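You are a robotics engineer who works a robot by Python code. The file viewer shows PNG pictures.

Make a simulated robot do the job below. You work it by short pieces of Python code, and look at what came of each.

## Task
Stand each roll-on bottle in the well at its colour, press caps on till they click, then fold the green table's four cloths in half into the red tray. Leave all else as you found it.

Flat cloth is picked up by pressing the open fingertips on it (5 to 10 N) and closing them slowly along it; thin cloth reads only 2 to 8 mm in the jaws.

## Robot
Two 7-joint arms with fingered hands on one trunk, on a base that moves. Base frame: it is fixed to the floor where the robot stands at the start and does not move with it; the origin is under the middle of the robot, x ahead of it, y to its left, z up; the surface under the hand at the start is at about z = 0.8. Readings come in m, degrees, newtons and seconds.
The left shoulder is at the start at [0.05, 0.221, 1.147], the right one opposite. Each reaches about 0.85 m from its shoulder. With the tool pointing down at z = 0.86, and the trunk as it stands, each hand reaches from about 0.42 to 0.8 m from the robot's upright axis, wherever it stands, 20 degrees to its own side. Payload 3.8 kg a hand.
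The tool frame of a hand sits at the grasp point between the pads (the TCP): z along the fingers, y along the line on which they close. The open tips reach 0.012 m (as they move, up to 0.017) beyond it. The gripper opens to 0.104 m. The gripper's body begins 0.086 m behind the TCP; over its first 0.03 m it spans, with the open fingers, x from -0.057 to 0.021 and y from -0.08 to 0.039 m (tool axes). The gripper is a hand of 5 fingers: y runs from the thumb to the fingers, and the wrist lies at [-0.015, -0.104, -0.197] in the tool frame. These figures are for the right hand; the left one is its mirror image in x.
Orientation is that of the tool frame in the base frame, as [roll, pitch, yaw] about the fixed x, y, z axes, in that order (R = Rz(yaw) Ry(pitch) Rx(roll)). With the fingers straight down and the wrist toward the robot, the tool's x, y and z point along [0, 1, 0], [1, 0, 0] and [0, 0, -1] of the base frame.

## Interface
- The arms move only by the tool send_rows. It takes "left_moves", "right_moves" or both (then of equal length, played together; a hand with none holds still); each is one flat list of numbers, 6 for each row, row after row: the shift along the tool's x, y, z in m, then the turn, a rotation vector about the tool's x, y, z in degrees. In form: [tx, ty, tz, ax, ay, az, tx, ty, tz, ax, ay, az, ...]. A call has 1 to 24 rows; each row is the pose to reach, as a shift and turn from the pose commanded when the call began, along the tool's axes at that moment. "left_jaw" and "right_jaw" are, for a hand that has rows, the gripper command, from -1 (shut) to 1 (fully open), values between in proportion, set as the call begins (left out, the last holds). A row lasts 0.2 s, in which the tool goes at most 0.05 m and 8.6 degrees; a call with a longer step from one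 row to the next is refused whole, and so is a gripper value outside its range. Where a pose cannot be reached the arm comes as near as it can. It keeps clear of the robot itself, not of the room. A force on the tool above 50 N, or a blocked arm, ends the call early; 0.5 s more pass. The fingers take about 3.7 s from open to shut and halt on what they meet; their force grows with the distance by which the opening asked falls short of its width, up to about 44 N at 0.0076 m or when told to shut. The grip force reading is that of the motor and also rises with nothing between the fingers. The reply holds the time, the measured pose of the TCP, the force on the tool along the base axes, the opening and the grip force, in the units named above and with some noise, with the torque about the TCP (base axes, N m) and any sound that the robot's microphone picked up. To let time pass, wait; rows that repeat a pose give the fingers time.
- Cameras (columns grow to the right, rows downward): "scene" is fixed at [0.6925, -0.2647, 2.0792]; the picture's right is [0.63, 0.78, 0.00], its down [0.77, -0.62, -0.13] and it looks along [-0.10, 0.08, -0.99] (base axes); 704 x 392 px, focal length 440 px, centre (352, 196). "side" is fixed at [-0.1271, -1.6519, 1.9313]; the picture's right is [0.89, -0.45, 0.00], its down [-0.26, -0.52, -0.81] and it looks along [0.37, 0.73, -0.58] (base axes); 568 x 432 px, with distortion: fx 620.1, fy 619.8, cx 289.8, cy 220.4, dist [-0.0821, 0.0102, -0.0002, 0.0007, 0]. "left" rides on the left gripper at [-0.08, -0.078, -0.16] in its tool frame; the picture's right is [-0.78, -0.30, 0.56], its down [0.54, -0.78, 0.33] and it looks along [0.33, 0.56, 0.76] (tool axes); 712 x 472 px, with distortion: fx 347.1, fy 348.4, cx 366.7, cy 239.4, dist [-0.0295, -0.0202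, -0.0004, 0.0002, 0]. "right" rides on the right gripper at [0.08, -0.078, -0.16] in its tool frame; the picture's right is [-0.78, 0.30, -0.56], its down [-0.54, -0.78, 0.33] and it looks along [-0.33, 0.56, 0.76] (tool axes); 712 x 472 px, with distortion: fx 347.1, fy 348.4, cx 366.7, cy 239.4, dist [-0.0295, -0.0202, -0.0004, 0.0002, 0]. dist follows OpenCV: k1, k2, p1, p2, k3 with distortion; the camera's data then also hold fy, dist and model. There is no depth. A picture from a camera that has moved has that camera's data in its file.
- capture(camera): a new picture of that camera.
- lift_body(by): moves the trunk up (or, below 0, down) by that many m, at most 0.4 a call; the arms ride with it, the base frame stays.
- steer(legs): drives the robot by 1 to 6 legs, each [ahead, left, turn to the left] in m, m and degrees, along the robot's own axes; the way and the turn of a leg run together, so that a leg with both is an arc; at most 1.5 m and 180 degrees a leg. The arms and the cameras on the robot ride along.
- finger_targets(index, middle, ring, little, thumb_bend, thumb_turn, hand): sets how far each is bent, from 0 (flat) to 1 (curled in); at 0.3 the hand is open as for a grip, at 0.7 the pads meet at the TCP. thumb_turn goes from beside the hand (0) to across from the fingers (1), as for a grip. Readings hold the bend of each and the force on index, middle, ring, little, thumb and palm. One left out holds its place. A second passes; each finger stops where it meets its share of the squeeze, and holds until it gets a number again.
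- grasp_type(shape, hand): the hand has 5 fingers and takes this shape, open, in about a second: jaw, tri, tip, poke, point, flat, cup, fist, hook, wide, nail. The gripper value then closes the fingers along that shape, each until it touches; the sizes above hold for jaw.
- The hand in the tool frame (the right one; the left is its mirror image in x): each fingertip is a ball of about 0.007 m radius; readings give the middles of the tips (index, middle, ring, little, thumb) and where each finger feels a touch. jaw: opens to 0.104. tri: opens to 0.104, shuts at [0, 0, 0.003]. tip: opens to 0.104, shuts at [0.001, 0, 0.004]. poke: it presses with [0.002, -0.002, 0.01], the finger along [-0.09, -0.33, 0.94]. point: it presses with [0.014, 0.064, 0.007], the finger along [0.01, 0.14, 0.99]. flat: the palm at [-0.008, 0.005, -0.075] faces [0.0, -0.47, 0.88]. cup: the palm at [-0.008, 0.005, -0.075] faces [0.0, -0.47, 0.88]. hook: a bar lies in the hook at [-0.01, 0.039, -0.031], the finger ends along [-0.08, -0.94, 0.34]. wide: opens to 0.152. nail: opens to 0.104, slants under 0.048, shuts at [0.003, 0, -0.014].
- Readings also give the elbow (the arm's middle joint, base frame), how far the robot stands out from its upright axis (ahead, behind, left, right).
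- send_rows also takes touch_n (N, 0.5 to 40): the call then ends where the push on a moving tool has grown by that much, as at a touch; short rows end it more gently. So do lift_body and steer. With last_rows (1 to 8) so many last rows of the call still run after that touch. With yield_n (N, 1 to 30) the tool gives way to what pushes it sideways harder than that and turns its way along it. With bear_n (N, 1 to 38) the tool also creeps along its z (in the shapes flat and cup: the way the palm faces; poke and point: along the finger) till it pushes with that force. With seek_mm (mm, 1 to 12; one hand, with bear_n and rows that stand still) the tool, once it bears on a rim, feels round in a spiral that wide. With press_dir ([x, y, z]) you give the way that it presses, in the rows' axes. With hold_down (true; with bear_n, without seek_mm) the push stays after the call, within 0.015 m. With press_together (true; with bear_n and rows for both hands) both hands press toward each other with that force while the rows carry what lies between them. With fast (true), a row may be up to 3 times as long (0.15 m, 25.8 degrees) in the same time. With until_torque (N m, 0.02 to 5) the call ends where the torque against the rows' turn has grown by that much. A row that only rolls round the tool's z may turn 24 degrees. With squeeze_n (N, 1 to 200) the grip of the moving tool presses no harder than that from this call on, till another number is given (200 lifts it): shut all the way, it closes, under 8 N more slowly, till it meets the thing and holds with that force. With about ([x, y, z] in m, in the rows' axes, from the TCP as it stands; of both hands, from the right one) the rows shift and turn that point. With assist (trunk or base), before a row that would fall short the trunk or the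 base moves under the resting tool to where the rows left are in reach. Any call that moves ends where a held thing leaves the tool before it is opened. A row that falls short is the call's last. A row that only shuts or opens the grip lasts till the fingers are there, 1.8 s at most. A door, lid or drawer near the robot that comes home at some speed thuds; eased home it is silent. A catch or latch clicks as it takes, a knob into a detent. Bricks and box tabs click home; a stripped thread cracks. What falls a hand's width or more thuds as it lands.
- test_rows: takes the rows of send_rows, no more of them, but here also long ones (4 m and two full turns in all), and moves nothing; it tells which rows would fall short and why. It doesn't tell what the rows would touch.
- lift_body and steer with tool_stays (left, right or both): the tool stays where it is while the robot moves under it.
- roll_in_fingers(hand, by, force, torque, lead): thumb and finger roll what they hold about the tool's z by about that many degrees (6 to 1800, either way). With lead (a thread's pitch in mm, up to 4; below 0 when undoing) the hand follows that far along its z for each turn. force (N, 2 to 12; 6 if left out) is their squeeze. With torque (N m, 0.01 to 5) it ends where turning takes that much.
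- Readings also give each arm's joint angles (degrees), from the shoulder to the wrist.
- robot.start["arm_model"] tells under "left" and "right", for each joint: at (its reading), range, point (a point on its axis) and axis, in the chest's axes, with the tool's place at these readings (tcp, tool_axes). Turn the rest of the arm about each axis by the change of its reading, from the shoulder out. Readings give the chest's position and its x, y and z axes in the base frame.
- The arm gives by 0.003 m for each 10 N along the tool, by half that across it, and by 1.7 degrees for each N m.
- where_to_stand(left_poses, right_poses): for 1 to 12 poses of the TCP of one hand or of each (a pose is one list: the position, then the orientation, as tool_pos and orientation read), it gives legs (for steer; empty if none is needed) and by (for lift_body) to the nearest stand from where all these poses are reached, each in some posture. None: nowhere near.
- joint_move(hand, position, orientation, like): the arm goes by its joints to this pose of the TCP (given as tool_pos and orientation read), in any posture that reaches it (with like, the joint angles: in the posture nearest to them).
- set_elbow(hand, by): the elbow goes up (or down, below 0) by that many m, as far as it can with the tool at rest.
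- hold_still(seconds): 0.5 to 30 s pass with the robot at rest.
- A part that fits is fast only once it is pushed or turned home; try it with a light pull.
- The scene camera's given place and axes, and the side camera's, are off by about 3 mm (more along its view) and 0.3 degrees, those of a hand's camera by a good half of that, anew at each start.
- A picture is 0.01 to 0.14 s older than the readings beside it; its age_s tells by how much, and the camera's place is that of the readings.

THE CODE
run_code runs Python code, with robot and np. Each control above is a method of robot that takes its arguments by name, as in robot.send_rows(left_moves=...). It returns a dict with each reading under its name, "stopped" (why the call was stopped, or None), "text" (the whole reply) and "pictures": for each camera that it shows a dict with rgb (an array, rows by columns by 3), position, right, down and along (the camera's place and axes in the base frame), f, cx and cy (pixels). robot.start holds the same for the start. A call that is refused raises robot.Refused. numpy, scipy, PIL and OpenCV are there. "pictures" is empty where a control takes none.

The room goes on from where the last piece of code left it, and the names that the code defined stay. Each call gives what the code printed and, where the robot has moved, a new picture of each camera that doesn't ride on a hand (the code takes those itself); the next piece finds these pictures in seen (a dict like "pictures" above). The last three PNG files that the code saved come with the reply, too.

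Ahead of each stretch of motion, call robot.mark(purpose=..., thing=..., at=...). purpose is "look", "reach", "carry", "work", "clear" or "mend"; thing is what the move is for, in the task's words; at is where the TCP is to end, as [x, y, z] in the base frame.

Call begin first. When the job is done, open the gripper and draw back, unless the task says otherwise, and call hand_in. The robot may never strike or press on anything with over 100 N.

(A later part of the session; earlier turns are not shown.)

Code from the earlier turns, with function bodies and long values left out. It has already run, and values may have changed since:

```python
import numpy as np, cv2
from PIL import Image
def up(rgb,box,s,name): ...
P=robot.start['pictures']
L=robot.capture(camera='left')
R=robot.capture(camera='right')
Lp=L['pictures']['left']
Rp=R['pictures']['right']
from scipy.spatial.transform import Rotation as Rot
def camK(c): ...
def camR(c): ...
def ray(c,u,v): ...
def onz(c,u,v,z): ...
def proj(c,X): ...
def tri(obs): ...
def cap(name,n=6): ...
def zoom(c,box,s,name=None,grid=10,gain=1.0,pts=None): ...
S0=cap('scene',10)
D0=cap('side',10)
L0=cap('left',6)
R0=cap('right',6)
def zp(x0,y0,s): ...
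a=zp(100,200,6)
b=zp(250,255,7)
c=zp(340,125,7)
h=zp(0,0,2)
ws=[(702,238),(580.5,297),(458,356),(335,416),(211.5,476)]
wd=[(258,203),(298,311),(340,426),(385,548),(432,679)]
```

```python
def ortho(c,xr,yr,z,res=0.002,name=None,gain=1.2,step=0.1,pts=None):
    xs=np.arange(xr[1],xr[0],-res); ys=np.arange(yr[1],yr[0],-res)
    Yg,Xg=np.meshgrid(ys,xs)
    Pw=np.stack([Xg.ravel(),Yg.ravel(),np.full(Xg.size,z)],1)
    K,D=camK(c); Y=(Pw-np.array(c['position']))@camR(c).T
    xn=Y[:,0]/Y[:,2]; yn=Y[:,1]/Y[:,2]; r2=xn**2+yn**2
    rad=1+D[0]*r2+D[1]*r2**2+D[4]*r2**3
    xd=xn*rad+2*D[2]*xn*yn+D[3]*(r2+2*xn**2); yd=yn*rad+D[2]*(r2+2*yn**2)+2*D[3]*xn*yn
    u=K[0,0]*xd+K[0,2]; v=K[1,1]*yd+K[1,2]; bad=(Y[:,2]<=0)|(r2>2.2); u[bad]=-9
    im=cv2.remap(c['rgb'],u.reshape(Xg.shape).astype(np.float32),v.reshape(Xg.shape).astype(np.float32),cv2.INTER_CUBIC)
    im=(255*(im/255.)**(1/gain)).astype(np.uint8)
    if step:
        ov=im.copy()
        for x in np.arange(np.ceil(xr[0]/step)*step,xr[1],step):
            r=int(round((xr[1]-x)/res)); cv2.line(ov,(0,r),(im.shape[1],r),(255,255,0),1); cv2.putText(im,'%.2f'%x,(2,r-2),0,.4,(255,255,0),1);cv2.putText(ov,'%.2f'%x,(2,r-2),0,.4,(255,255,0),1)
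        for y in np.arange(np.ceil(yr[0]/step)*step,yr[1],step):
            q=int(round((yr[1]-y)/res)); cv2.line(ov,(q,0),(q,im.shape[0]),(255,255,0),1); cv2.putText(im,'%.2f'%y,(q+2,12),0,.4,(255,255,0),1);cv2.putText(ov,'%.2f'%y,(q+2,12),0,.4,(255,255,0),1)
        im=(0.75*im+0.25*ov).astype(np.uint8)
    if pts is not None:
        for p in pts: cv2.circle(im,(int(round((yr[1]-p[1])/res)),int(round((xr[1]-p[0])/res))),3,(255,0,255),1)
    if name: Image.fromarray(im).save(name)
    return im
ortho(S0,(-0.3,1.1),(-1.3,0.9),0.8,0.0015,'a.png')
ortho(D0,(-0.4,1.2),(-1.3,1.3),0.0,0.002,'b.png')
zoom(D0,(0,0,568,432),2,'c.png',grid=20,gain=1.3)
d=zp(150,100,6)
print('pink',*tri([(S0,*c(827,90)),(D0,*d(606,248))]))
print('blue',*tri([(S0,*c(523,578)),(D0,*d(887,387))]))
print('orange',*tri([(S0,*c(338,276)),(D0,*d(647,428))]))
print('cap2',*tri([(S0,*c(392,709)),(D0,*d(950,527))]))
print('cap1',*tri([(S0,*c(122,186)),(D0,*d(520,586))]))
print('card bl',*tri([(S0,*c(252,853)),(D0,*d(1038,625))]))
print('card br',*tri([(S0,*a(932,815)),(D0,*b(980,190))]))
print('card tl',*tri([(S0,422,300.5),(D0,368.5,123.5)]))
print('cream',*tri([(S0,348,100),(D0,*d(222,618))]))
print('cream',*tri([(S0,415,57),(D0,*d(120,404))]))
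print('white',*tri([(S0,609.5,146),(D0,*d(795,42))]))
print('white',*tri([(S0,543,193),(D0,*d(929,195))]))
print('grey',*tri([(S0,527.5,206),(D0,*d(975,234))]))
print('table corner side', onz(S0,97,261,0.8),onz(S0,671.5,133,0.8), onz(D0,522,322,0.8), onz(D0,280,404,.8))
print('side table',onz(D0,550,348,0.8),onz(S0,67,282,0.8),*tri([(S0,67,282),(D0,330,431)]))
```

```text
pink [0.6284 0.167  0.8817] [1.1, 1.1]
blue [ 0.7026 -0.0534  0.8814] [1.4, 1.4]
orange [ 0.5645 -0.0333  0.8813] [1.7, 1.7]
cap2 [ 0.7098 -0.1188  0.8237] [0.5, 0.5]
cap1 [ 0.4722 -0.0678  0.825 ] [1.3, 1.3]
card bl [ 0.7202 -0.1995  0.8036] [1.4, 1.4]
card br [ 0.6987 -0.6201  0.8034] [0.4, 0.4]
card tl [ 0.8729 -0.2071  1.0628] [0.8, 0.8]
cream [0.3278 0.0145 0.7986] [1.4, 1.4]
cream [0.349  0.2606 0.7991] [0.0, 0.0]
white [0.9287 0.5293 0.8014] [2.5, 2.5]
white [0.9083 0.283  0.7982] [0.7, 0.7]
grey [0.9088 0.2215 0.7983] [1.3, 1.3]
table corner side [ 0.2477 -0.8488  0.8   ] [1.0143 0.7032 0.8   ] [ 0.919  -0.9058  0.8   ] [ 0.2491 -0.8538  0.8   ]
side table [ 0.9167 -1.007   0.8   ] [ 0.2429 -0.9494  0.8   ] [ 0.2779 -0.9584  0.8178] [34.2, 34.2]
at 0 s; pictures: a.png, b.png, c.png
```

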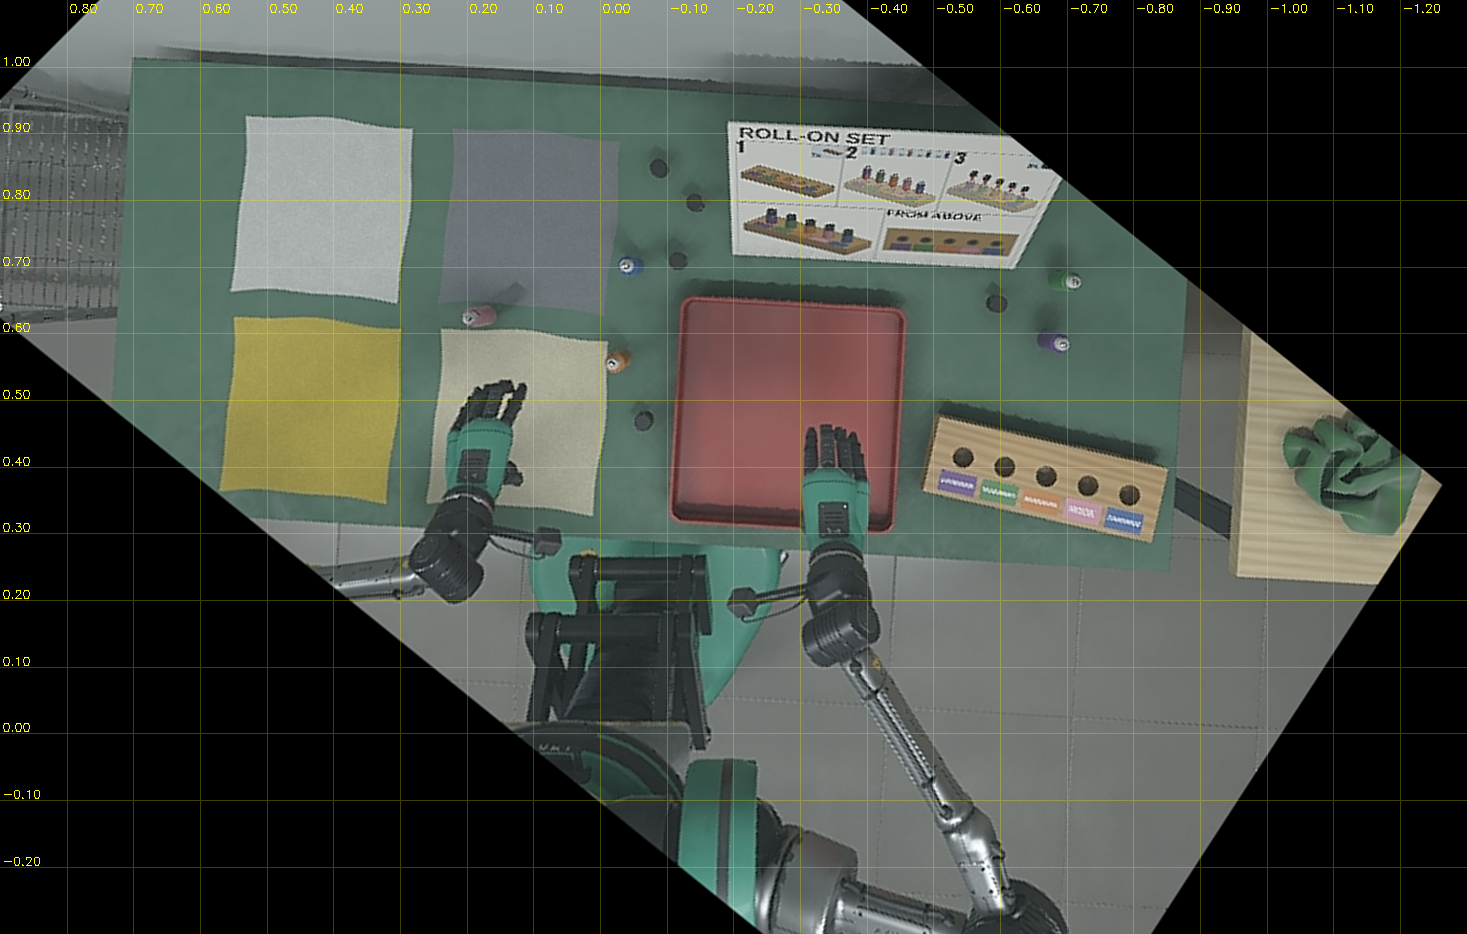

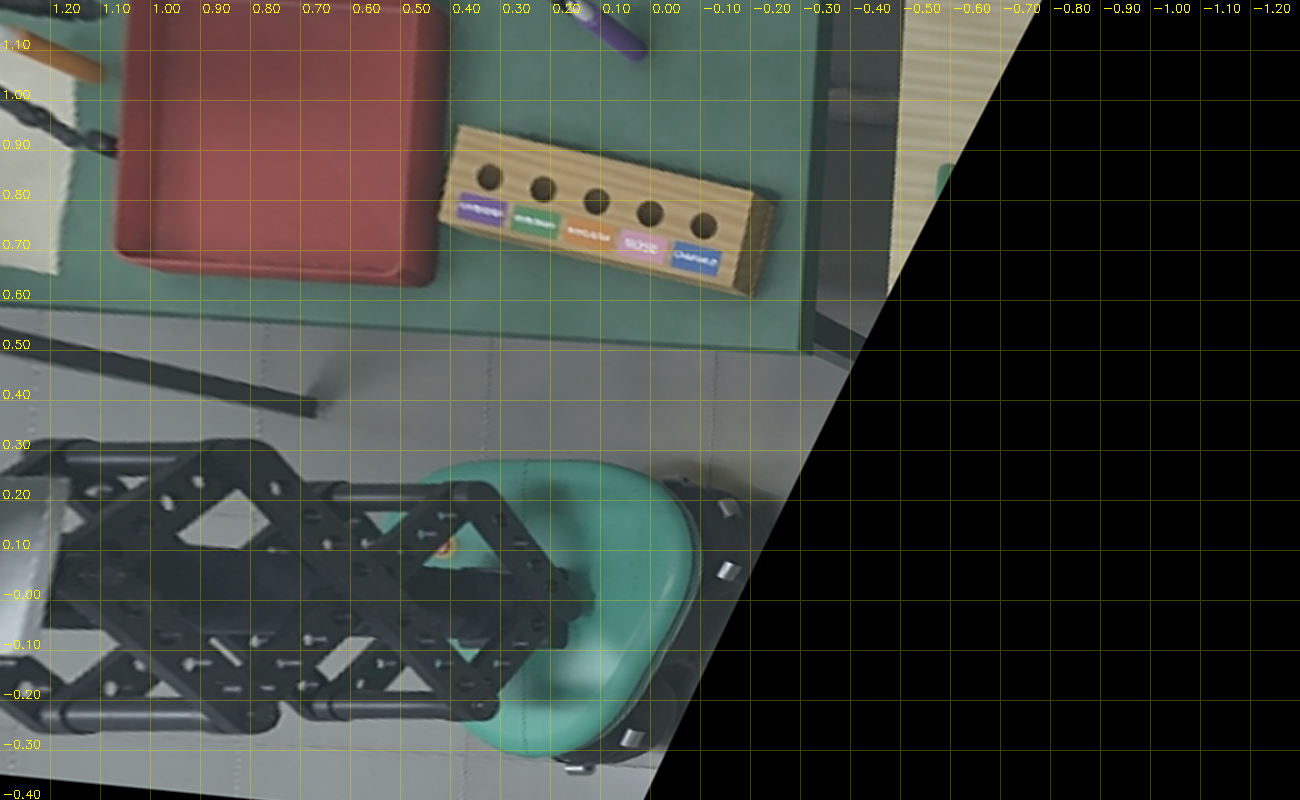

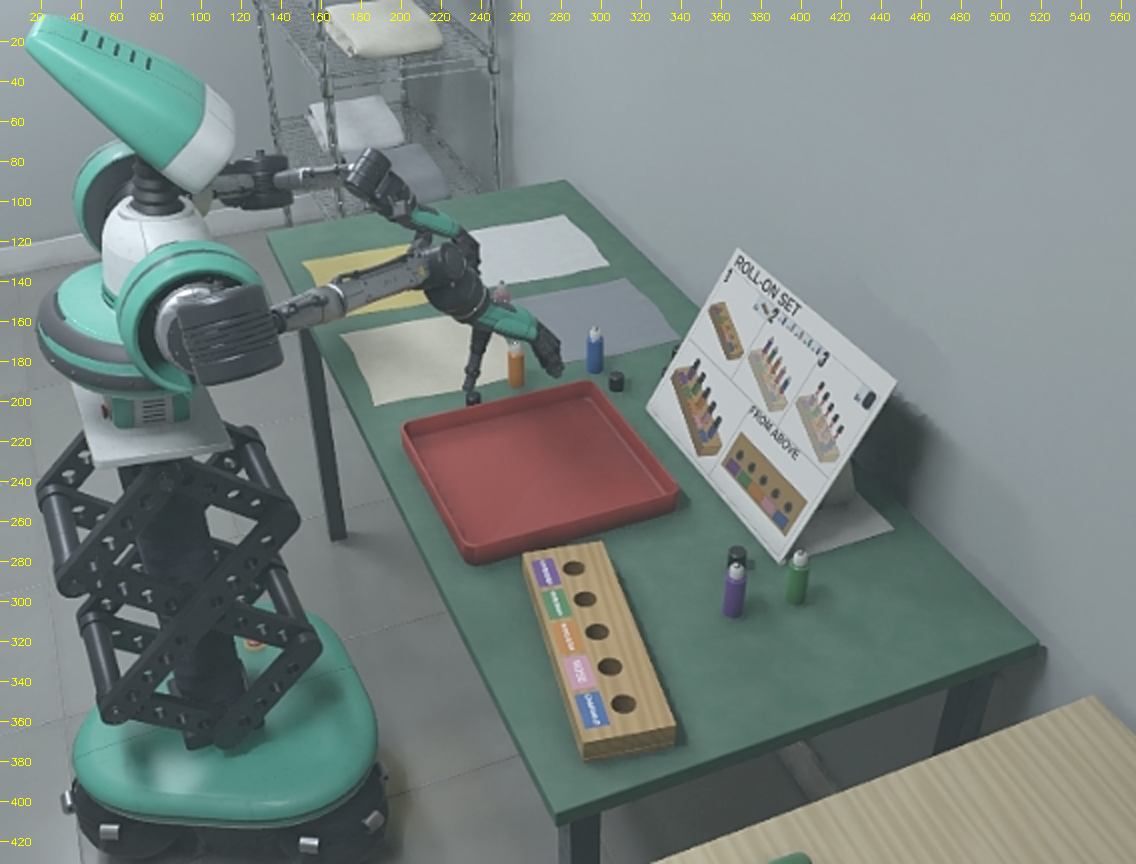

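```python
W=np.array([[0.4229,-0.5355],[0.4093,-0.596],[0.3955,-0.6565],[0.3819,-0.717],[0.368,-0.7776]])
B=dict(purple=(0.591,-0.6677),green=(0.6793,-0.6839),orange=(0.5645,-0.0333),pink=(0.6284,0.167),blue=(0.7026,-0.0534))
C=[(0.4722,-0.0678),(0.7098,-0.1188),(0.796,-0.143),(0.847,-0.090),(0.6461,-0.5909)]
def pose(p,z,yaw): return [float(p[0]),float(p[1]),float(z),180.,0.,float(yaw)]
def wts(r=None,l=None):
    kw={}
    if r: kw['right_poses']=r
    if l: kw['left_poses']=l
    o=robot.where_to_stand(**kw); return o['text']
for n,p in B.items():
    for yaw in (50,70,90,110,125):
        print(n,yaw,wts([pose(p,0.858,yaw)]))
for i,p in enumerate(C):
    for yaw in (70,90,110):
        print('cap',i,yaw,wts([pose(p,0.815,yaw)]))
for yaw in (30,45,60,77):
    print('wells',yaw,wts([pose(p,z,yaw) for p in W for z in (0.86,0.94)]))
```

```text
purple 50 legs: [[0.075, -0.075, 0.0]]
by: 0.0
purple 70 legs: [[0.075, -0.075, 0.0]]
by: -0.1
purple 90 legs: [[0.075, -0.15, 0.0]]
by: 0.0
purple 110 legs: [[0.075, -0.15, 0.0]]
by: -0.1
purple 125 legs: [[0.075, -0.225, 0.0]]
by: 0.0
green 50 legs: [[0.075, -0.15, 0.0]]
by: -0.1
green 70 legs: [[0.15, -0.075, 0.0]]
by: -0.1
green 90 legs: [[0.15, -0.15, 0.0]]
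by: -0.1
green 110 legs: [[0.15, -0.15, 0.0]]
by: -0.1
green 125 legs: [[0.15, -0.225, 0.0]]
by: -0.1
orange 50 legs: []
by: -0.1
orange 70 legs: []
by: 0.0
orange 90 legs: []
by: 0.0
orange 110 legs: []
by: 0.0
orange 125 legs: []
by: 0.0
pink 50 legs: [[0.075, 0.225, 0.0]]
by: 0.0
pink 70 legs: [[0.075, 0.075, 0.0]]
by: -0.2
pink 90 legs: [[0.075, 0.15, 0.0]]
by: 0.0
pink 110 legs: [[0.0, 0.0, 15.0]]
by: -0.1
pink 125 legs: [[0.0, 0.0, 15.0]]
by: -0.1
blue 50 legs: [[0.075, 0.0, 0.0]]
by: -0.1
blue 70 legs: [[0.075, 0.075, 0.0]]
by: 0.0
blue 90 legs: [[0.075, 0.075, 0.0]]
by: 0.0
blue 110 legs: [[0.075, 0.075, 0.0]]
by: 0.0
blue 125 legs: [[0.075, 0.0, 0.0]]
by: -0.1
cap 0 70 legs: []
by: 0.0
cap 0 90 legs: []
by: 0.0
cap 0 110 legs: []
by: 0.0
cap 1 70 legs: []
by: -0.2
cap 1 90 legs: []
by: -0.2
cap 1 110 legs: []
by: -0.2
cap 2 70 legs: [[0.075, 0.0, 0.0]]
by: -0.2
cap 2 90 legs: [[0.075, 0.0, 0.0]]
by: -0.2
cap 2 110 legs: [[0.15, 0.0, 0.0]]
by: -0.1
cap 3 70 legs: [[0.225, 0.075, 0.0]]
by: -0.1
cap 3 90 legs: [[0.15, 0.075, 0.0]]
by: -0.1
cap 3 110 legs: [[0.225, 0.075, 0.0]]
by: -0.1
cap 4 70 legs: [[0.075, -0.075, 0.0]]
by: -0.1
cap 4 90 legs: [[0.075, -0.075, 0.0]]
by: -0.1
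cap 4 110 legs: [[0.075, -0.15, 0.0]]
by: -0.1
wells 30 legs: [[0.0, -0.075, 0.0]]
by: 0.0
wells 45 legs: [[0.0, -0.075, 0.0]]
by: 0.0
wells 60 legs: [[0.0, -0.075, 0.0]]
by: 0.0
wells 77 legs: [[0.075, -0.075, 0.0]]
by: 0.0
at 0 s; pictures: scene, side
```

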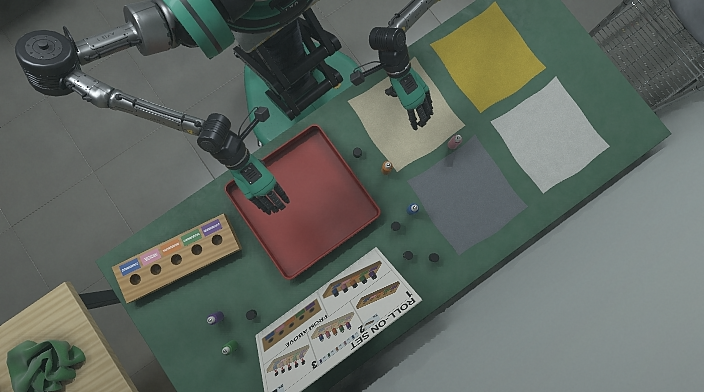

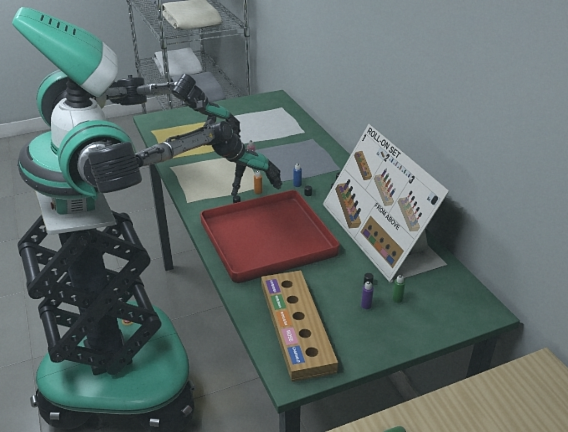

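```python
zoom(S0,(220,0,380,160),6,'a.png',gain=1.8)
zoom(D0,(0,180,220,432),4,'b.png',gain=1.6)
AM=robot.start['arm_model']
def fk(hand,q,full=False):
    m=AM[hand]; T=np.eye(4); pts=[]
    for i in range(7):
        p=np.array(m['point'][i]); ax=np.array(m['axis'][i]); ax=ax/np.linalg.norm(ax)
        pts.append((T@np.append(p,1))[:3])
        Ri=Rot.from_rotvec(ax*np.radians(q[i]-m['at'][i])).as_matrix()
        Ti=np.eye(4);Ti[:3,:3]=Ri;Ti[:3,3]=p-Ri@p; T=T@Ti
    p=(T@np.append(m['tcp'],1))[:3]; Rm=T[:3,:3]@np.array(m['tool_axes']).T
    return (p,Rm,np.array(pts)) if full else (p,Rm)
st=robot.start
ca=np.array(st['chest axes']).T; cp=np.array(st['chest position'])
for hnd in ('left','right'):
    p,Rm,pts=fk(hnd,st[hnd+'_joint angles'],True)
    print(cp+ca@p, ca@Rm, (cp+pts@ca.T))
    print(np.linalg.norm(pts[3]-pts[1]),np.linalg.norm(pts[5]-pts[3]),np.linalg.norm(pts[6]-pts[5]))
print(robot.test_rows(right_moves=[0,0.3,0.15,0,0,0])['text'])
print(robot.test_rows(right_moves=[0,0.4,0.15,0,0,0])['text'])
```

```text
[0.4853 0.0762 0.9729] [[-0.0093  0.9999 -0.0024]
 [ 1.      0.0093  0.0056]
 [ 0.0058 -0.0022 -1.    ]] [[0.0503 0.1519 1.1472]
 [0.0503 0.221  1.1472]
 [0.113  0.2758 1.1199]
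 [0.2798 0.3832 1.0623]
 [0.3317 0.2927 1.0938]
 [0.3811 0.0892 1.1704]
 [0.4142 0.0897 1.1265]]
0.2935381416288108 0.3292933643920291 0.05501517972341816
[ 0.4319 -0.3142  1.0134] [[ 0.0004  0.9999 -0.0084]
 [ 1.     -0.0004 -0.0018]
 [-0.0017 -0.0084 -0.9999]] [[ 0.0503 -0.1522  1.1472]
 [ 0.0503 -0.2212  1.1472]
 [ 0.0404 -0.2998  1.1846]
 [ 0.0465 -0.4858  1.2743]
 [ 0.1487 -0.45    1.2617]
 [ 0.3291 -0.3288  1.2115]
 [ 0.3619 -0.3289  1.1674]]
0.29357408022121856 0.3293358318790956 0.054943698455782876
every row is in reach
right fingertips at the last pose, as now bent (base frame): [[0.789, -0.31, 0.857], [0.79, -0.327, 0.856], [0.79, -0.344, 0.86], [0.788, -0.359, 0.879], [0.672, -0.315, 0.859]]
right hand would fall short: row 1 (row 1: the arm is stretched; short by 0.072 m and 0.0 degrees; the last pose is in reach with the trunk moved by -0.2 m; with assist the robot looks for a place from which the rows are in reach)
right fingertips at the last pose, as now bent (base frame): [[0.889, -0.31, 0.856], [0.89, -0.327, 0.855], [0.89, -0.344, 0.859], [0.888, -0.359, 0.879], [0.772, -0.316, 0.858]]
at 0 s; pictures: scene, side, a.png, b.png
```

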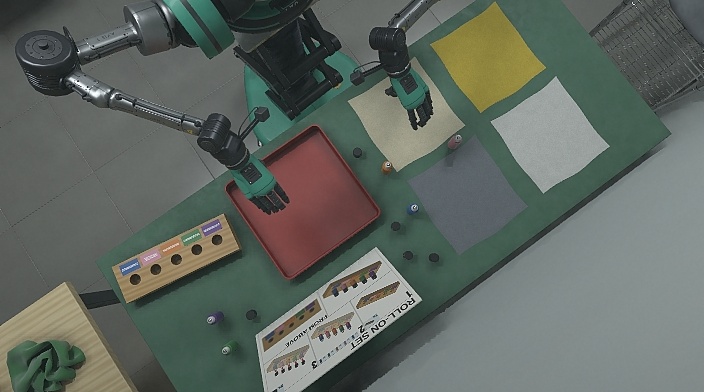

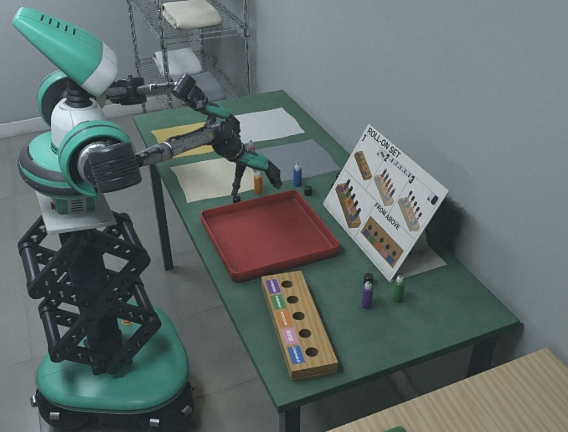

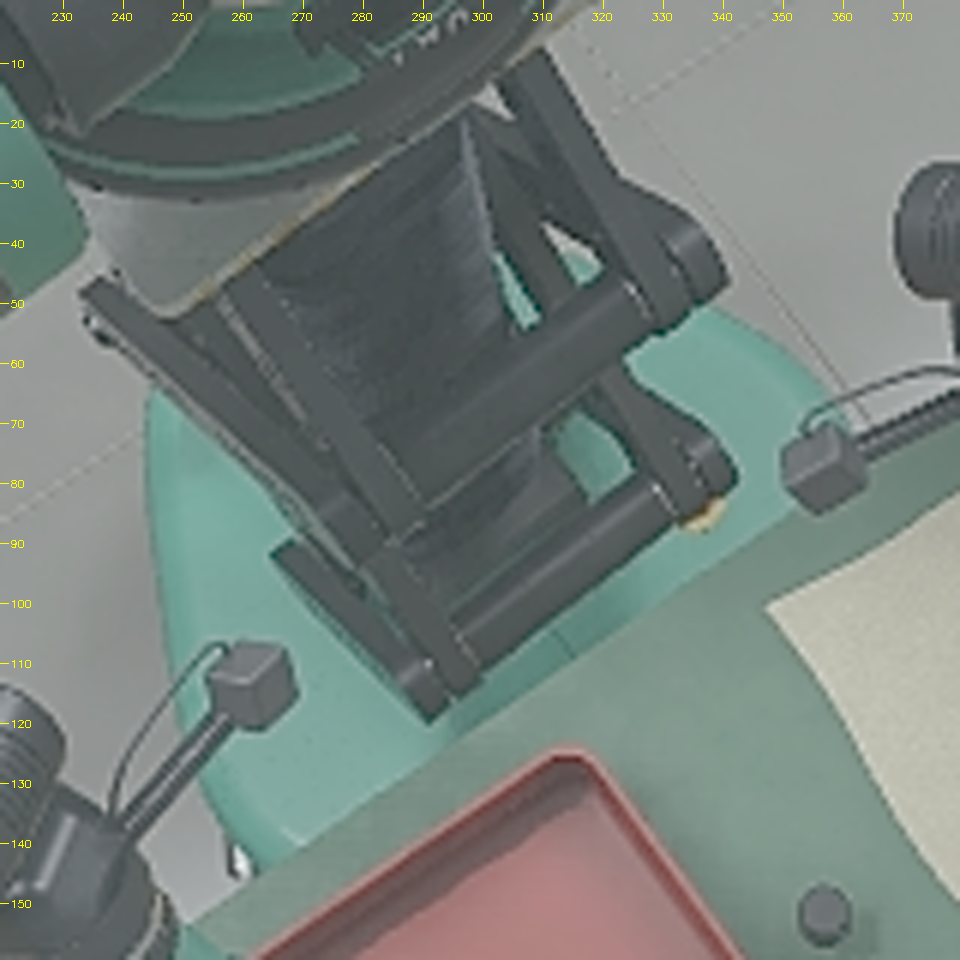

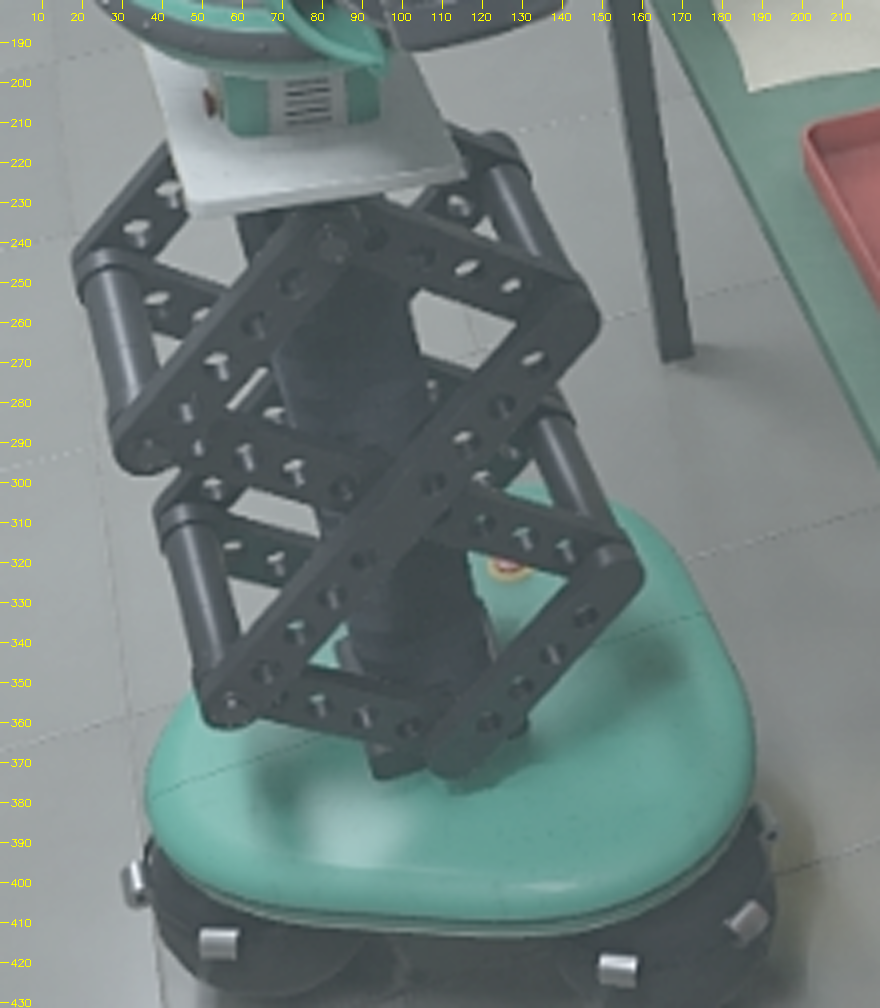

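```python
print('upper knee',*tri([(S0,279,89),(D0,143,258.7)]))
print('lower knee',*tri([(S0,289,116),(D0,155,323.7)]))
print('plate',*tri([(S0,247.5,52),(D0,116.7,223.7)]))
print('leg foot',onz(D0,169,269,0))
print('table thick', [ (z,proj(D0,[0.249,-0.852,z])) for z in (0.8,0.78,0.77,0.76,0.7)])
zoom(D0,(260,300,568,432),4,'a.png',gain=1.6)
for dz in (0.15,):
  for dy in (0.30,0.32,0.34,0.36,0.38,0.4,0.42,0.44,0.46,0.5):
    print(dy+0.432, robot.test_rows(right_moves=[0.09,dy,dz+0.04,0,0,0])['text'].split('\n')[0])
```

```text
upper knee [ 0.1359 -0.1169  0.7243] [1.8, 1.8]
lower knee [ 0.1343 -0.1239  0.4502] [0.3, 0.3]
plate [ 0.0701 -0.141   0.8975] [3.9, 3.9]
leg foot [0.3836 0.6723 0.    ]
table thick [(0.8, array([[279.6137, 403.4103]])), (0.78, array([[279.7062, 409.0191]])), (0.77, array([[279.752 , 411.7856]])), (0.76, array([[279.7973, 414.5273]])), (0.7, array([[280.0624, 430.473 ]]))]
0.732 every row is in reach
0.752 every row is in reach
0.772 right hand would fall short: row 1 (row 1: the arm is stretched; short by 0.009 m and 0.0 degrees; the last pose is in reach with the trunk moved by -0.1 m; with assist the robot looks for a place from which the rows are in reach)
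0.792 right hand would fall short: row 1 (row 1: the arm is stretched; short by 0.03 m and 0.0 degrees; the last pose is in reach with the trunk moved by -0.15 m; with assist the robot looks for a place from which the rows are in reach)
0.812 right hand would fall short: row 1 (row 1: the arm is stretched; short by 0.051 m and 0.0 degrees; the last pose is in reach with the trunk moved by -0.1 m; with assist the robot looks for a place from which the rows are in reach)
0.8320000000000001 right hand would fall short: row 1 (row 1: the arm is stretched; short by 0.071 m and 0.0 degrees; the last pose is in reach with the trunk moved by -0.15 m; with assist the robot looks for a place from which the rows are in reach)
0.852 right hand would fall short: row 1 (row 1: the arm is stretched; short by 0.092 m and 0.0 degrees; the last pose is in reach with the trunk moved by -0.2 m; with assist the robot looks for a place from which the rows are in reach)
0.872 right hand would fall short: row 1 (row 1: the arm is stretched; short by 0.113 m and 0.0 degrees; no clear posture reaches the last pose from here; it does with the base 0.1 m ahead and 0.0 to the left and the trunk moved by -0.15; with assist the robot looks for a place from which the rows are in reach)
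0.892 right hand would fall short: row 1 (row 1: the arm is stretched; short by 0.133 m and 0.0 degrees; no clear posture reaches the last pose from here; it does with the base 0.1 m ahead and 0.0 to the left and the trunk moved by -0.15; with assist the robot looks for a place from which the rows are in reach)
0.9319999999999999 right hand would fall short: row 1 (row 1: the arm is stretched; short by 0.174 m and 0.0 degrees; no clear posture reaches the last pose from here; it does with the base 0.2 m ahead and 0.0 to the left and the trunk moved by -0.15; with assist the robot looks for a place from which the rows are in reach)
at 0 s; pictures: scene, side, a.png
```

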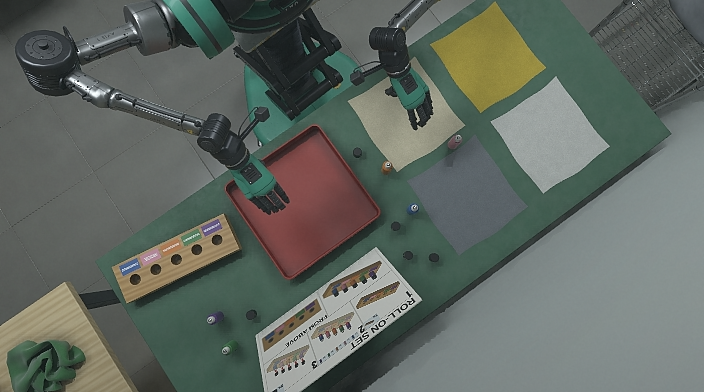

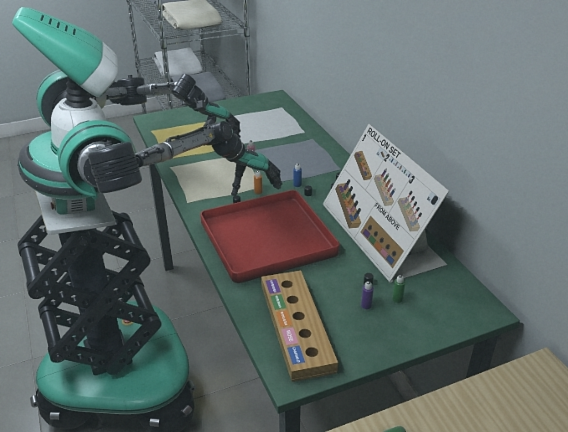

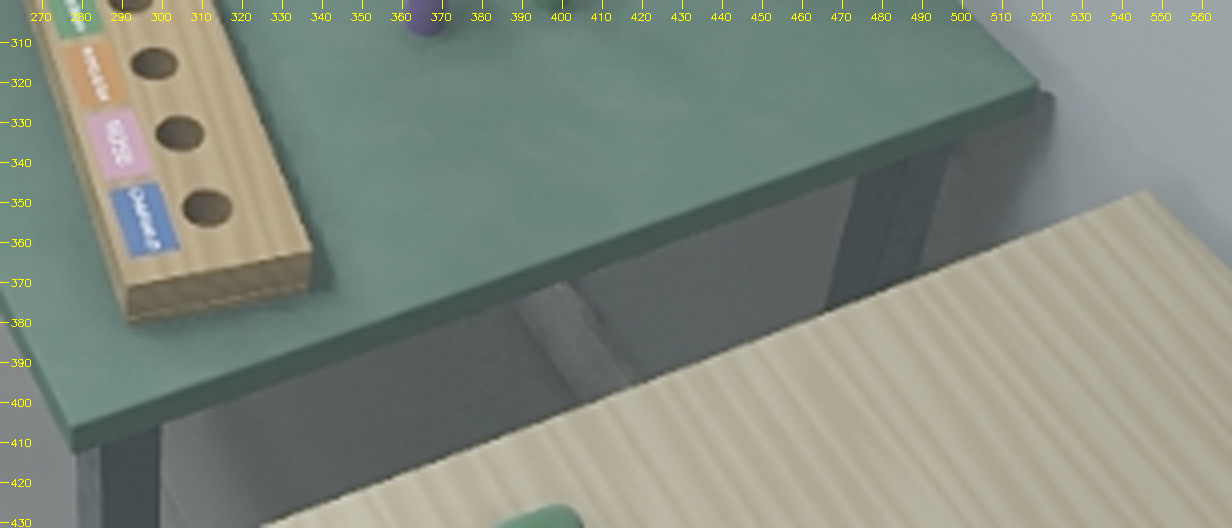

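```python
from scipy.optimize import least_squares
from scipy.ndimage import map_coordinates, gaussian_filter
def circ(cen,r,ax=(0,0,1),n=72):
    ax=np.array(ax,float);ax/=np.linalg.norm(ax)
    u=np.cross(ax,[0,1,0]);u/=np.linalg.norm(u);v=np.cross(ax,u)
    t=np.linspace(0,2*np.pi,n,endpoint=False)
    return np.array(cen)+r*(np.outer(np.cos(t),u)+np.outer(np.sin(t),v))
def hull(cam,X):
    p=proj(cam,X).astype(np.float32); return cv2.convexHull(p)[:,0,:].astype(float)
def sdist(H,pts):
    A=H;Bv=np.roll(H,-1,0);E=Bv-A;Ln=np.linalg.norm(E,axis=1);k=Ln>1e-6;A=A[k];E=E[k]/Ln[k,None]
    N=np.stack([E[:,1],-E[:,0]],1)
    if np.mean(np.sum(N*(A-H.mean(0)),1))<0:N=-N
    return np.max(np.einsum('ijk,jk->ij',pts[:,None,:]-A[None],N),1)
def samp(H,step=1.5):
    Hc=np.vstack([H,H[:1]]);s=np.r_[0,np.cumsum(np.linalg.norm(np.diff(Hc,axis=0),axis=1))]
    t=np.arange(0,s[-1],step);p=np.stack([np.interp(t,s,Hc[:,0]),np.interp(t,s,Hc[:,1])],1)
    T=np.roll(p,-1,0)-np.roll(p,1,0);T/=np.linalg.norm(T,axis=1)[:,None];N=np.stack([T[:,1],-T[:,0]],1)
    if np.mean(np.sum(N*(p-p.mean(0)),1))<0:N=-N
    return p,N
def edges(cam,H,w,keep=None,thr=3,feat=None):
    p,N=samp(H); img=cam['rgb'].astype(float) if feat is None else feat(cam['rgb'].astype(float))
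    if img.ndim==2: img=img[...,None]
    o=np.arange(-w-1,w+1.01,0.25); q=p[:,None,:]+o[None,:,None]*N[:,None,:]
    pr=np.stack([map_coordinates(gaussian_filter(img[...,k],0.6),[q[...,1],q[...,0]],order=1,mode='nearest') for k in range(img.shape[2])],-1)
    dd=pr[:,4:]-pr[:,:-4]
    g=np.linalg.norm(dd,axis=-1) if feat is None else np.maximum(-dd[...,0],0)
    oo=o[2:-2]; out=[]
    for i in range(len(p)):
        j=int(np.argmax(g[i]*np.exp(-0.5*(oo/(1.2*w))**2)))
        if g[i,j]<thr or j<2 or j>len(oo)-3: continue
        lo,hi=max(j-4,0),min(j+5,len(oo)); ww=np.maximum(g[i,lo:hi]-0.6*g[i,j],0)
        e=p[i]+N[i]*np.sum(ww*oo[lo:hi])/ww.sum()
        if not(1<e[0]<img.shape[1]-2 and 1<e[1]<img.shape[0]-2): continue
        if keep is None or keep(e,N[i]): out.append(e)
    return np.array(out).reshape(-1,2)
def fit(cams,model,x0,ws=(5,3,2),keep=None,feat=None,thr=3,prior=None):
    x=np.array(x0,float)
    for w in ws:
        E=[edges(c,hull(c,model(x)),w,keep,thr,feat) for c in cams]
        def res(x):
            r=np.concatenate([sdist(hull(c,model(x)),e) for c,e in zip(cams,E) if len(e)])
            return r if prior is None else np.r_[r,prior(x)]
        sol=least_squares(res,x,loss='cauchy',f_scale=0.5,diff_step=None,x_scale=0.001,jac=lambda x:np.stack([(res(x+d)-res(x-d))/2e-4 for d in np.eye(len(x))*1e-4],1))
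        x=sol.x
    r=res(x); return x,E,float(np.median(np.abs(r)))
def show(cam,Xs,E=None,name='a.png',s=8,m=25,gain=1.4):
    Hs=[hull(cam,X) for X in Xs]; al=np.vstack(Hs)
    x0,y0=np.maximum(al.min(0)-m,0).astype(int); x1,y1=(al.max(0)+m).astype(int)
    s=int(max(1,min(s,1100//max(x1-x0,y1-y0))))
    im=zoom(cam,(x0,y0,x1,y1),s,None,gain=gain,pts=E)
    for H in Hs: cv2.polylines(im,[np.round(((H-[x0,y0]+.5)*s-.5)*16).astype(np.int32)],True,(0,255,255),1,cv2.LINE_AA,4)
    if name: Image.fromarray(im).save(name)
    return im
def side_by(ims,name):
    Hh=max(i.shape[0] for i in ims); Image.fromarray(np.hstack([np.pad(i,((0,Hh-i.shape[0]),(0,4),(0,0))) for i in ims])).save(name)
ZT=0.8
def cyl(x,y,z0,z1,r): return np.vstack([circ([x,y,z0],r),circ([x,y,z1],r)])
ims=[]
for cam in (L0,R0):
    p=onz(cam,*( (508.5,168.5) if cam is L0 else (66.7,34.7)),0.881)
    m=lambda x:cyl(x[0],x[1],ZT,ZT+x[2],x[3])
    x,E,r=fit([cam],m,[p[0],p[1],0.064,0.013],feat=lambda I:I[...,0]-I[...,1]*0.5-I[...,2]*0.5);print('orange',p,x,r)
    ims.append(show(cam,[m(x),cyl(x[0],x[1],ZT+x[2],ZT+0.079,0.008)],E[0],None,s=6))
side_by(ims,'a.png');ims=[]
for cam,uv in ((L0,(633.5,261)),(L0,(523,57)),(R0,(30,161)),(R0,(222,61))):
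    p=onz(cam,*uv,0.824)
    m=lambda x:cyl(x[0],x[1],ZT,ZT+x[2],x[3])
    x,E,r=fit([cam],m,[p[0],p[1],0.024,0.013]);print('cap',p,x,r)
    ims.append(show(cam,[m(x)],E[0],None,s=5,m=12))
side_by(ims,'b.png');ims=[]
for cam in (S0,D0,R0):
    for i in range(5 if cam is not R0 else 2):
        m=lambda x:circ([x[0],x[1],0.839],x[2])
        x,E,r=fit([cam],m,[*W[i],0.0145],ws=(4,2,2));print('well',i,x,r)
    ims.append(show(cam,[m(x)],E[0],None,s=8,m=12))
side_by(ims,'c.png')
```

```text
orange [ 0.569  -0.0283  0.881 ] [ 0.5689 -0.0282  0.0653  0.0141] 0.16947392207499723
orange [ 0.5621 -0.0385  0.881 ] [ 0.5637 -0.0369  0.0629  0.0135] 0.10237207210147448
cap [ 0.4766 -0.0644  0.824 ] [ 0.4752 -0.0629  0.0277  0.0127] 0.08600330474562456
cap [ 0.7126 -0.1133  0.824 ] [ 0.7119 -0.112   0.0265  0.0124] 0.09684810496684804
cap [ 0.4734 -0.0704  0.824 ] [ 0.4722 -0.0712  0.0258  0.0123] 0.11882874487980613
cap [ 0.7023 -0.1204  0.824 ] [ 0.7036 -0.1219  0.0254  0.0121] 0.0860465004240738
well 0 [ 0.4227 -0.5357  0.0148] 0.1021020071167354
well 1 [ 0.4091 -0.596   0.015 ] 0.06825384528707328
well 2 [ 0.3953 -0.6566  0.0151] 0.08433484030418388
well 3 [ 0.3815 -0.7172  0.015 ] 0.07810717027288402
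well 4 [ 0.3678 -0.7776  0.015 ] 0.07109409435659876
well 0 [ 0.4232 -0.5361  0.0147] 0.047039582354832604
well 1 [ 0.4095 -0.5964  0.0147] 0.06182249484662847
well 2 [ 0.3958 -0.6568  0.0148] 0.08039280085387773
well 3 [ 0.382  -0.7173  0.0149] 0.048758498141603226
well 4 [ 0.3682 -0.7781  0.0148] 0.041487519597466764
well 0 [ 0.4232 -0.5315  0.0147] 0.044112762312280555
well 1 [ 0.4094 -0.5913  0.0147] 0.059334914525628904
at 0 s; pictures: a.png, b.png, c.png
```

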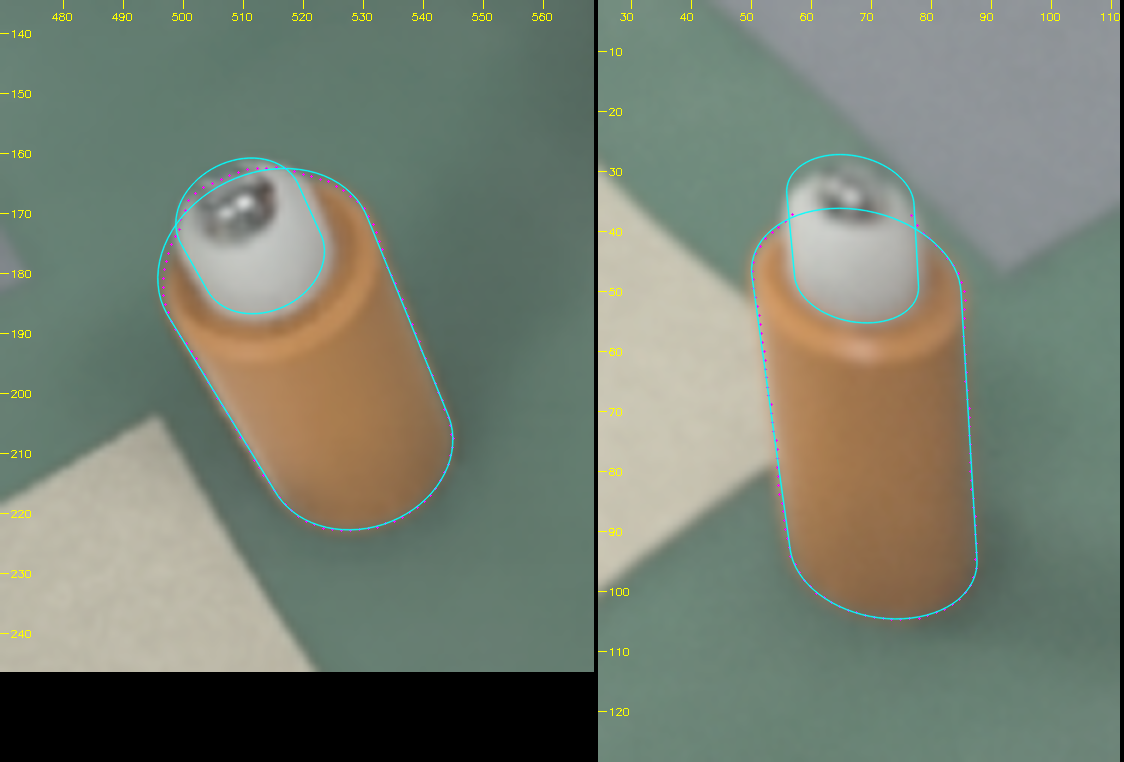

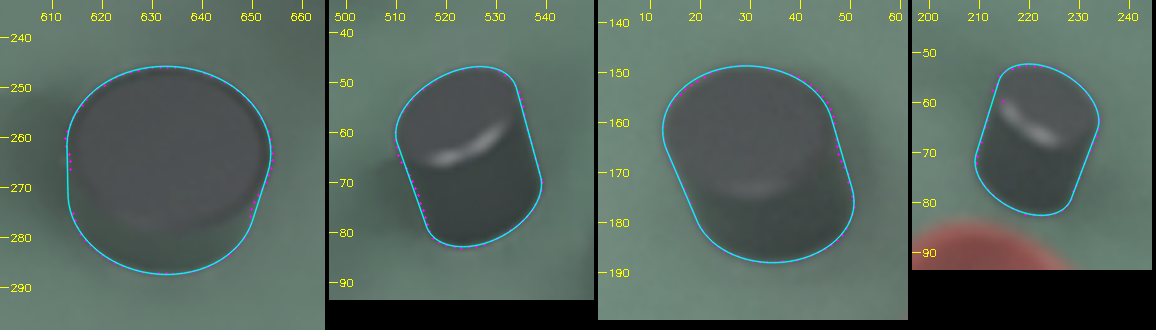

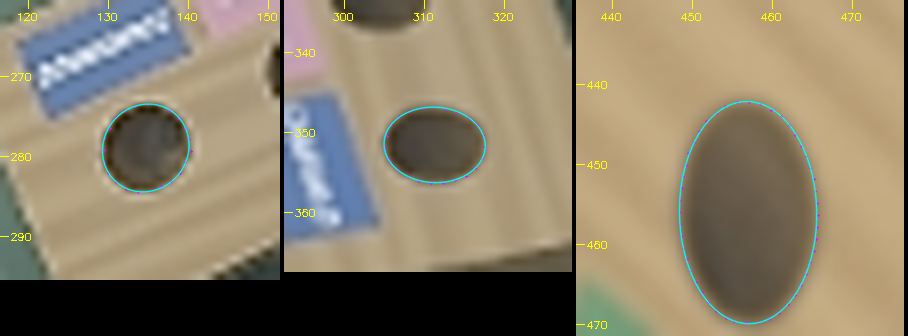

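```python
from scipy.spatial.transform import Slerp
def Rrpy(o): return Rot.from_euler('xyz',o,degrees=True).as_matrix()
def Rdown(yaw,tx=0,ty=0):
    return Rrpy([180,0,yaw])@Rot.from_euler('xy',[tx,ty],degrees=True).as_matrix()
def rpy(Rm): return Rot.from_matrix(Rm).as_euler('xyz',degrees=True).tolist()
ST=dict(robot.start)
def cur(hand): return np.array(ST[hand+'_tool_pos'],float),Rrpy(ST[hand+'_orientation'])
def rel(p0,R0_,poses):
    out=[]
    for p,Rm in poses:
        out+=list(R0_.T@(np.array(p)-p0))+list(Rot.from_matrix(R0_.T@Rm).as_rotvec(degrees=True))
    return [float(v) for v in out]
def test(hand,poses,shift=(0,0,0)):
    p0,R0_=cur(hand)
    t=robot.test_rows(**{hand+'_moves':rel(p0,R0_,[(np.array(p)-np.array(shift),Rm) for p,Rm in poses])})['text']
    return t.split('\n')[0]
for sh in [(0.11,-0.03,0),(0.12,-0.0,0),(0.12,-0.05,0)]:
    print('---',sh)
    for n,yaw,i in [('purple',60,0),('green',55,1),('orange',100,2),('pink',120,3),('blue',105,4)]:
        for wy in (60,77):
            p=B[n]
            print(n,wy,test('right',[([*p,0.95],Rdown(yaw)),([*p,0.856],Rdown(yaw)),([*p,0.96],Rdown(yaw)),([*W[i],0.96],Rdown(wy)),([*W[i],0.86],Rdown(wy))],sh))
    for i,yaw in enumerate((100,100,100,100,60)):
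        p=C[i];print('cap',i,test('right',[([*p,0.92],Rdown(yaw)),([*p,0.82],Rdown(yaw))],sh))
```

```text
--- (0.11, -0.03, 0)
purple 60 every row is in reach
purple 77 every row is in reach
green 60 every row is in reach
green 77 every row is in reach
orange 60 right hand would fall short: row 4 (row 4: joint 4 at its end (1 is at the shoulder); short by 0.452 m and 28.0 degrees; another posture of the arm reaches the last pose; with assist the robot looks for a place from which the rows are in reach)
orange 77 right hand would fall short: row 4 (row 4: joint 4 at its end (1 is at the shoulder); short by 0.448 m and 16.0 degrees; another posture of the arm reaches the last pose; with assist the robot looks for a place from which the rows are in reach)
pink 60 right hand would fall short: row 1, 2, 3, 4 (row 1: the arm would meet the other arm; short by 0.14 m and 8.0 degrees; another posture of the arm reaches the last pose; with assist the robot looks for a place from which the rows are in reach)
pink 77 right hand would fall short: row 1, 2, 3, 4 (row 1: the arm would meet the other arm; short by 0.14 m and 8.0 degrees; another posture of the arm reaches the last pose; with assist the robot looks for a place from which the rows are in reach)
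blue 60 every row is in reach
blue 77 every row is in reach
cap 0 right hand would fall short: row 1, 2 (row 1: joint 4 at its end (1 is at the shoulder); short by 0.161 m and 5.0 degrees; another posture of the arm reaches the last pose; with assist the robot looks for a place from which the rows are in reach)
cap 1 every row is in reach
cap 2 every row is in reach
cap 3 every row is in reach
cap 4 every row is in reach
--- (0.12, -0.0, 0)
purple 60 every row is in reach
purple 77 every row is in reach
green 60 every row is in reach
green 77 every row is in reach
orange 60 right hand would fall short: row 4 (row 4: joint 4 at its end (1 is at the shoulder); short by 0.485 m and 30.0 degrees; another posture of the arm reaches the last pose; with assist the robot looks for a place from which the rows are in reach)
orange 77 right hand would fall short: row 4 (row 4: joint 4 at its end (1 is at the shoulder); short by 0.485 m and 17.0 degrees; another posture of the arm reaches the last pose; with assist the robot looks for a place from which the rows are in reach)
pink 60 right hand would fall short: row 1, 2, 3, 4 (row 1: the arm would meet the other arm; short by 0.108 m and 7.0 degrees; another posture of the arm reaches the last pose; with assist the robot looks for a place from which the rows are in reach)
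pink 77 right hand would fall short: row 1, 2, 3, 4 (row 1: the arm would meet the other arm; short by 0.108 m and 7.0 degrees; another posture of the arm reaches the last pose; with assist the robot looks for a place from which the rows are in reach)
blue 60 every row is in reach
blue 77 every row is in reach
cap 0 right hand would fall short: row 1, 2 (row 1: joint 4 at its end (1 is at the shoulder); short by 0.162 m and 6.0 degrees; another posture of the arm reaches the last pose; with assist the robot looks for a place from which the rows are in reach)
cap 1 every row is in reach
cap 2 every row is in reach
cap 3 every row is in reach
cap 4 every row is in reach
--- (0.12, -0.05, 0)
purple 60 every row is in reach
purple 77 every row is in reach
green 60 every row is in reach
green 77 every row is in reach
orange 60 right hand would fall short: row 4, 5 (row 4: joint 4 at its end (1 is at the shoulder); short by 0.471 m and 29.0 degrees; another posture of the arm reaches the last pose; with assist the robot looks for a place from which the rows are in reach)
orange 77 right hand would fall short: row 4, 5 (row 4: joint 4 at its end (1 is at the shoulder); short by 0.471 m and 17.0 degrees; another posture of the arm reaches the last pose; with assist the robot looks for a place from which the rows are in reach)
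pink 60 right hand would fall short: row 1, 2, 3, 4, 5 (row 1: the arm would meet the other arm; short by 0.163 m and 9.0 degrees; another posture of the arm reaches the last pose; with assist the robot looks for a place from which the rows are in reach)
pink 77 right hand would fall short: row 1, 2, 3, 4 (row 1: the arm would meet the other arm; short by 0.163 m and 9.0 degrees; another posture of the arm reaches the last pose; with assist the robot looks for a place from which the rows are in reach)
blue 60 every row is in reach
blue 77 every row is in reach
cap 0 right hand would fall short: row 1, 2 (row 1: joint 4 at its end (1 is at the shoulder); short by 0.194 m and 6.0 degrees; another posture of the arm reaches the last pose; with assist the robot looks for a place from which the rows are in reach)
cap 1 every row is in reach
cap 2 every row is in reach
cap 3 every row is in reach
cap 4 every row is in reach
at 0 s; pictures: scene, side
```

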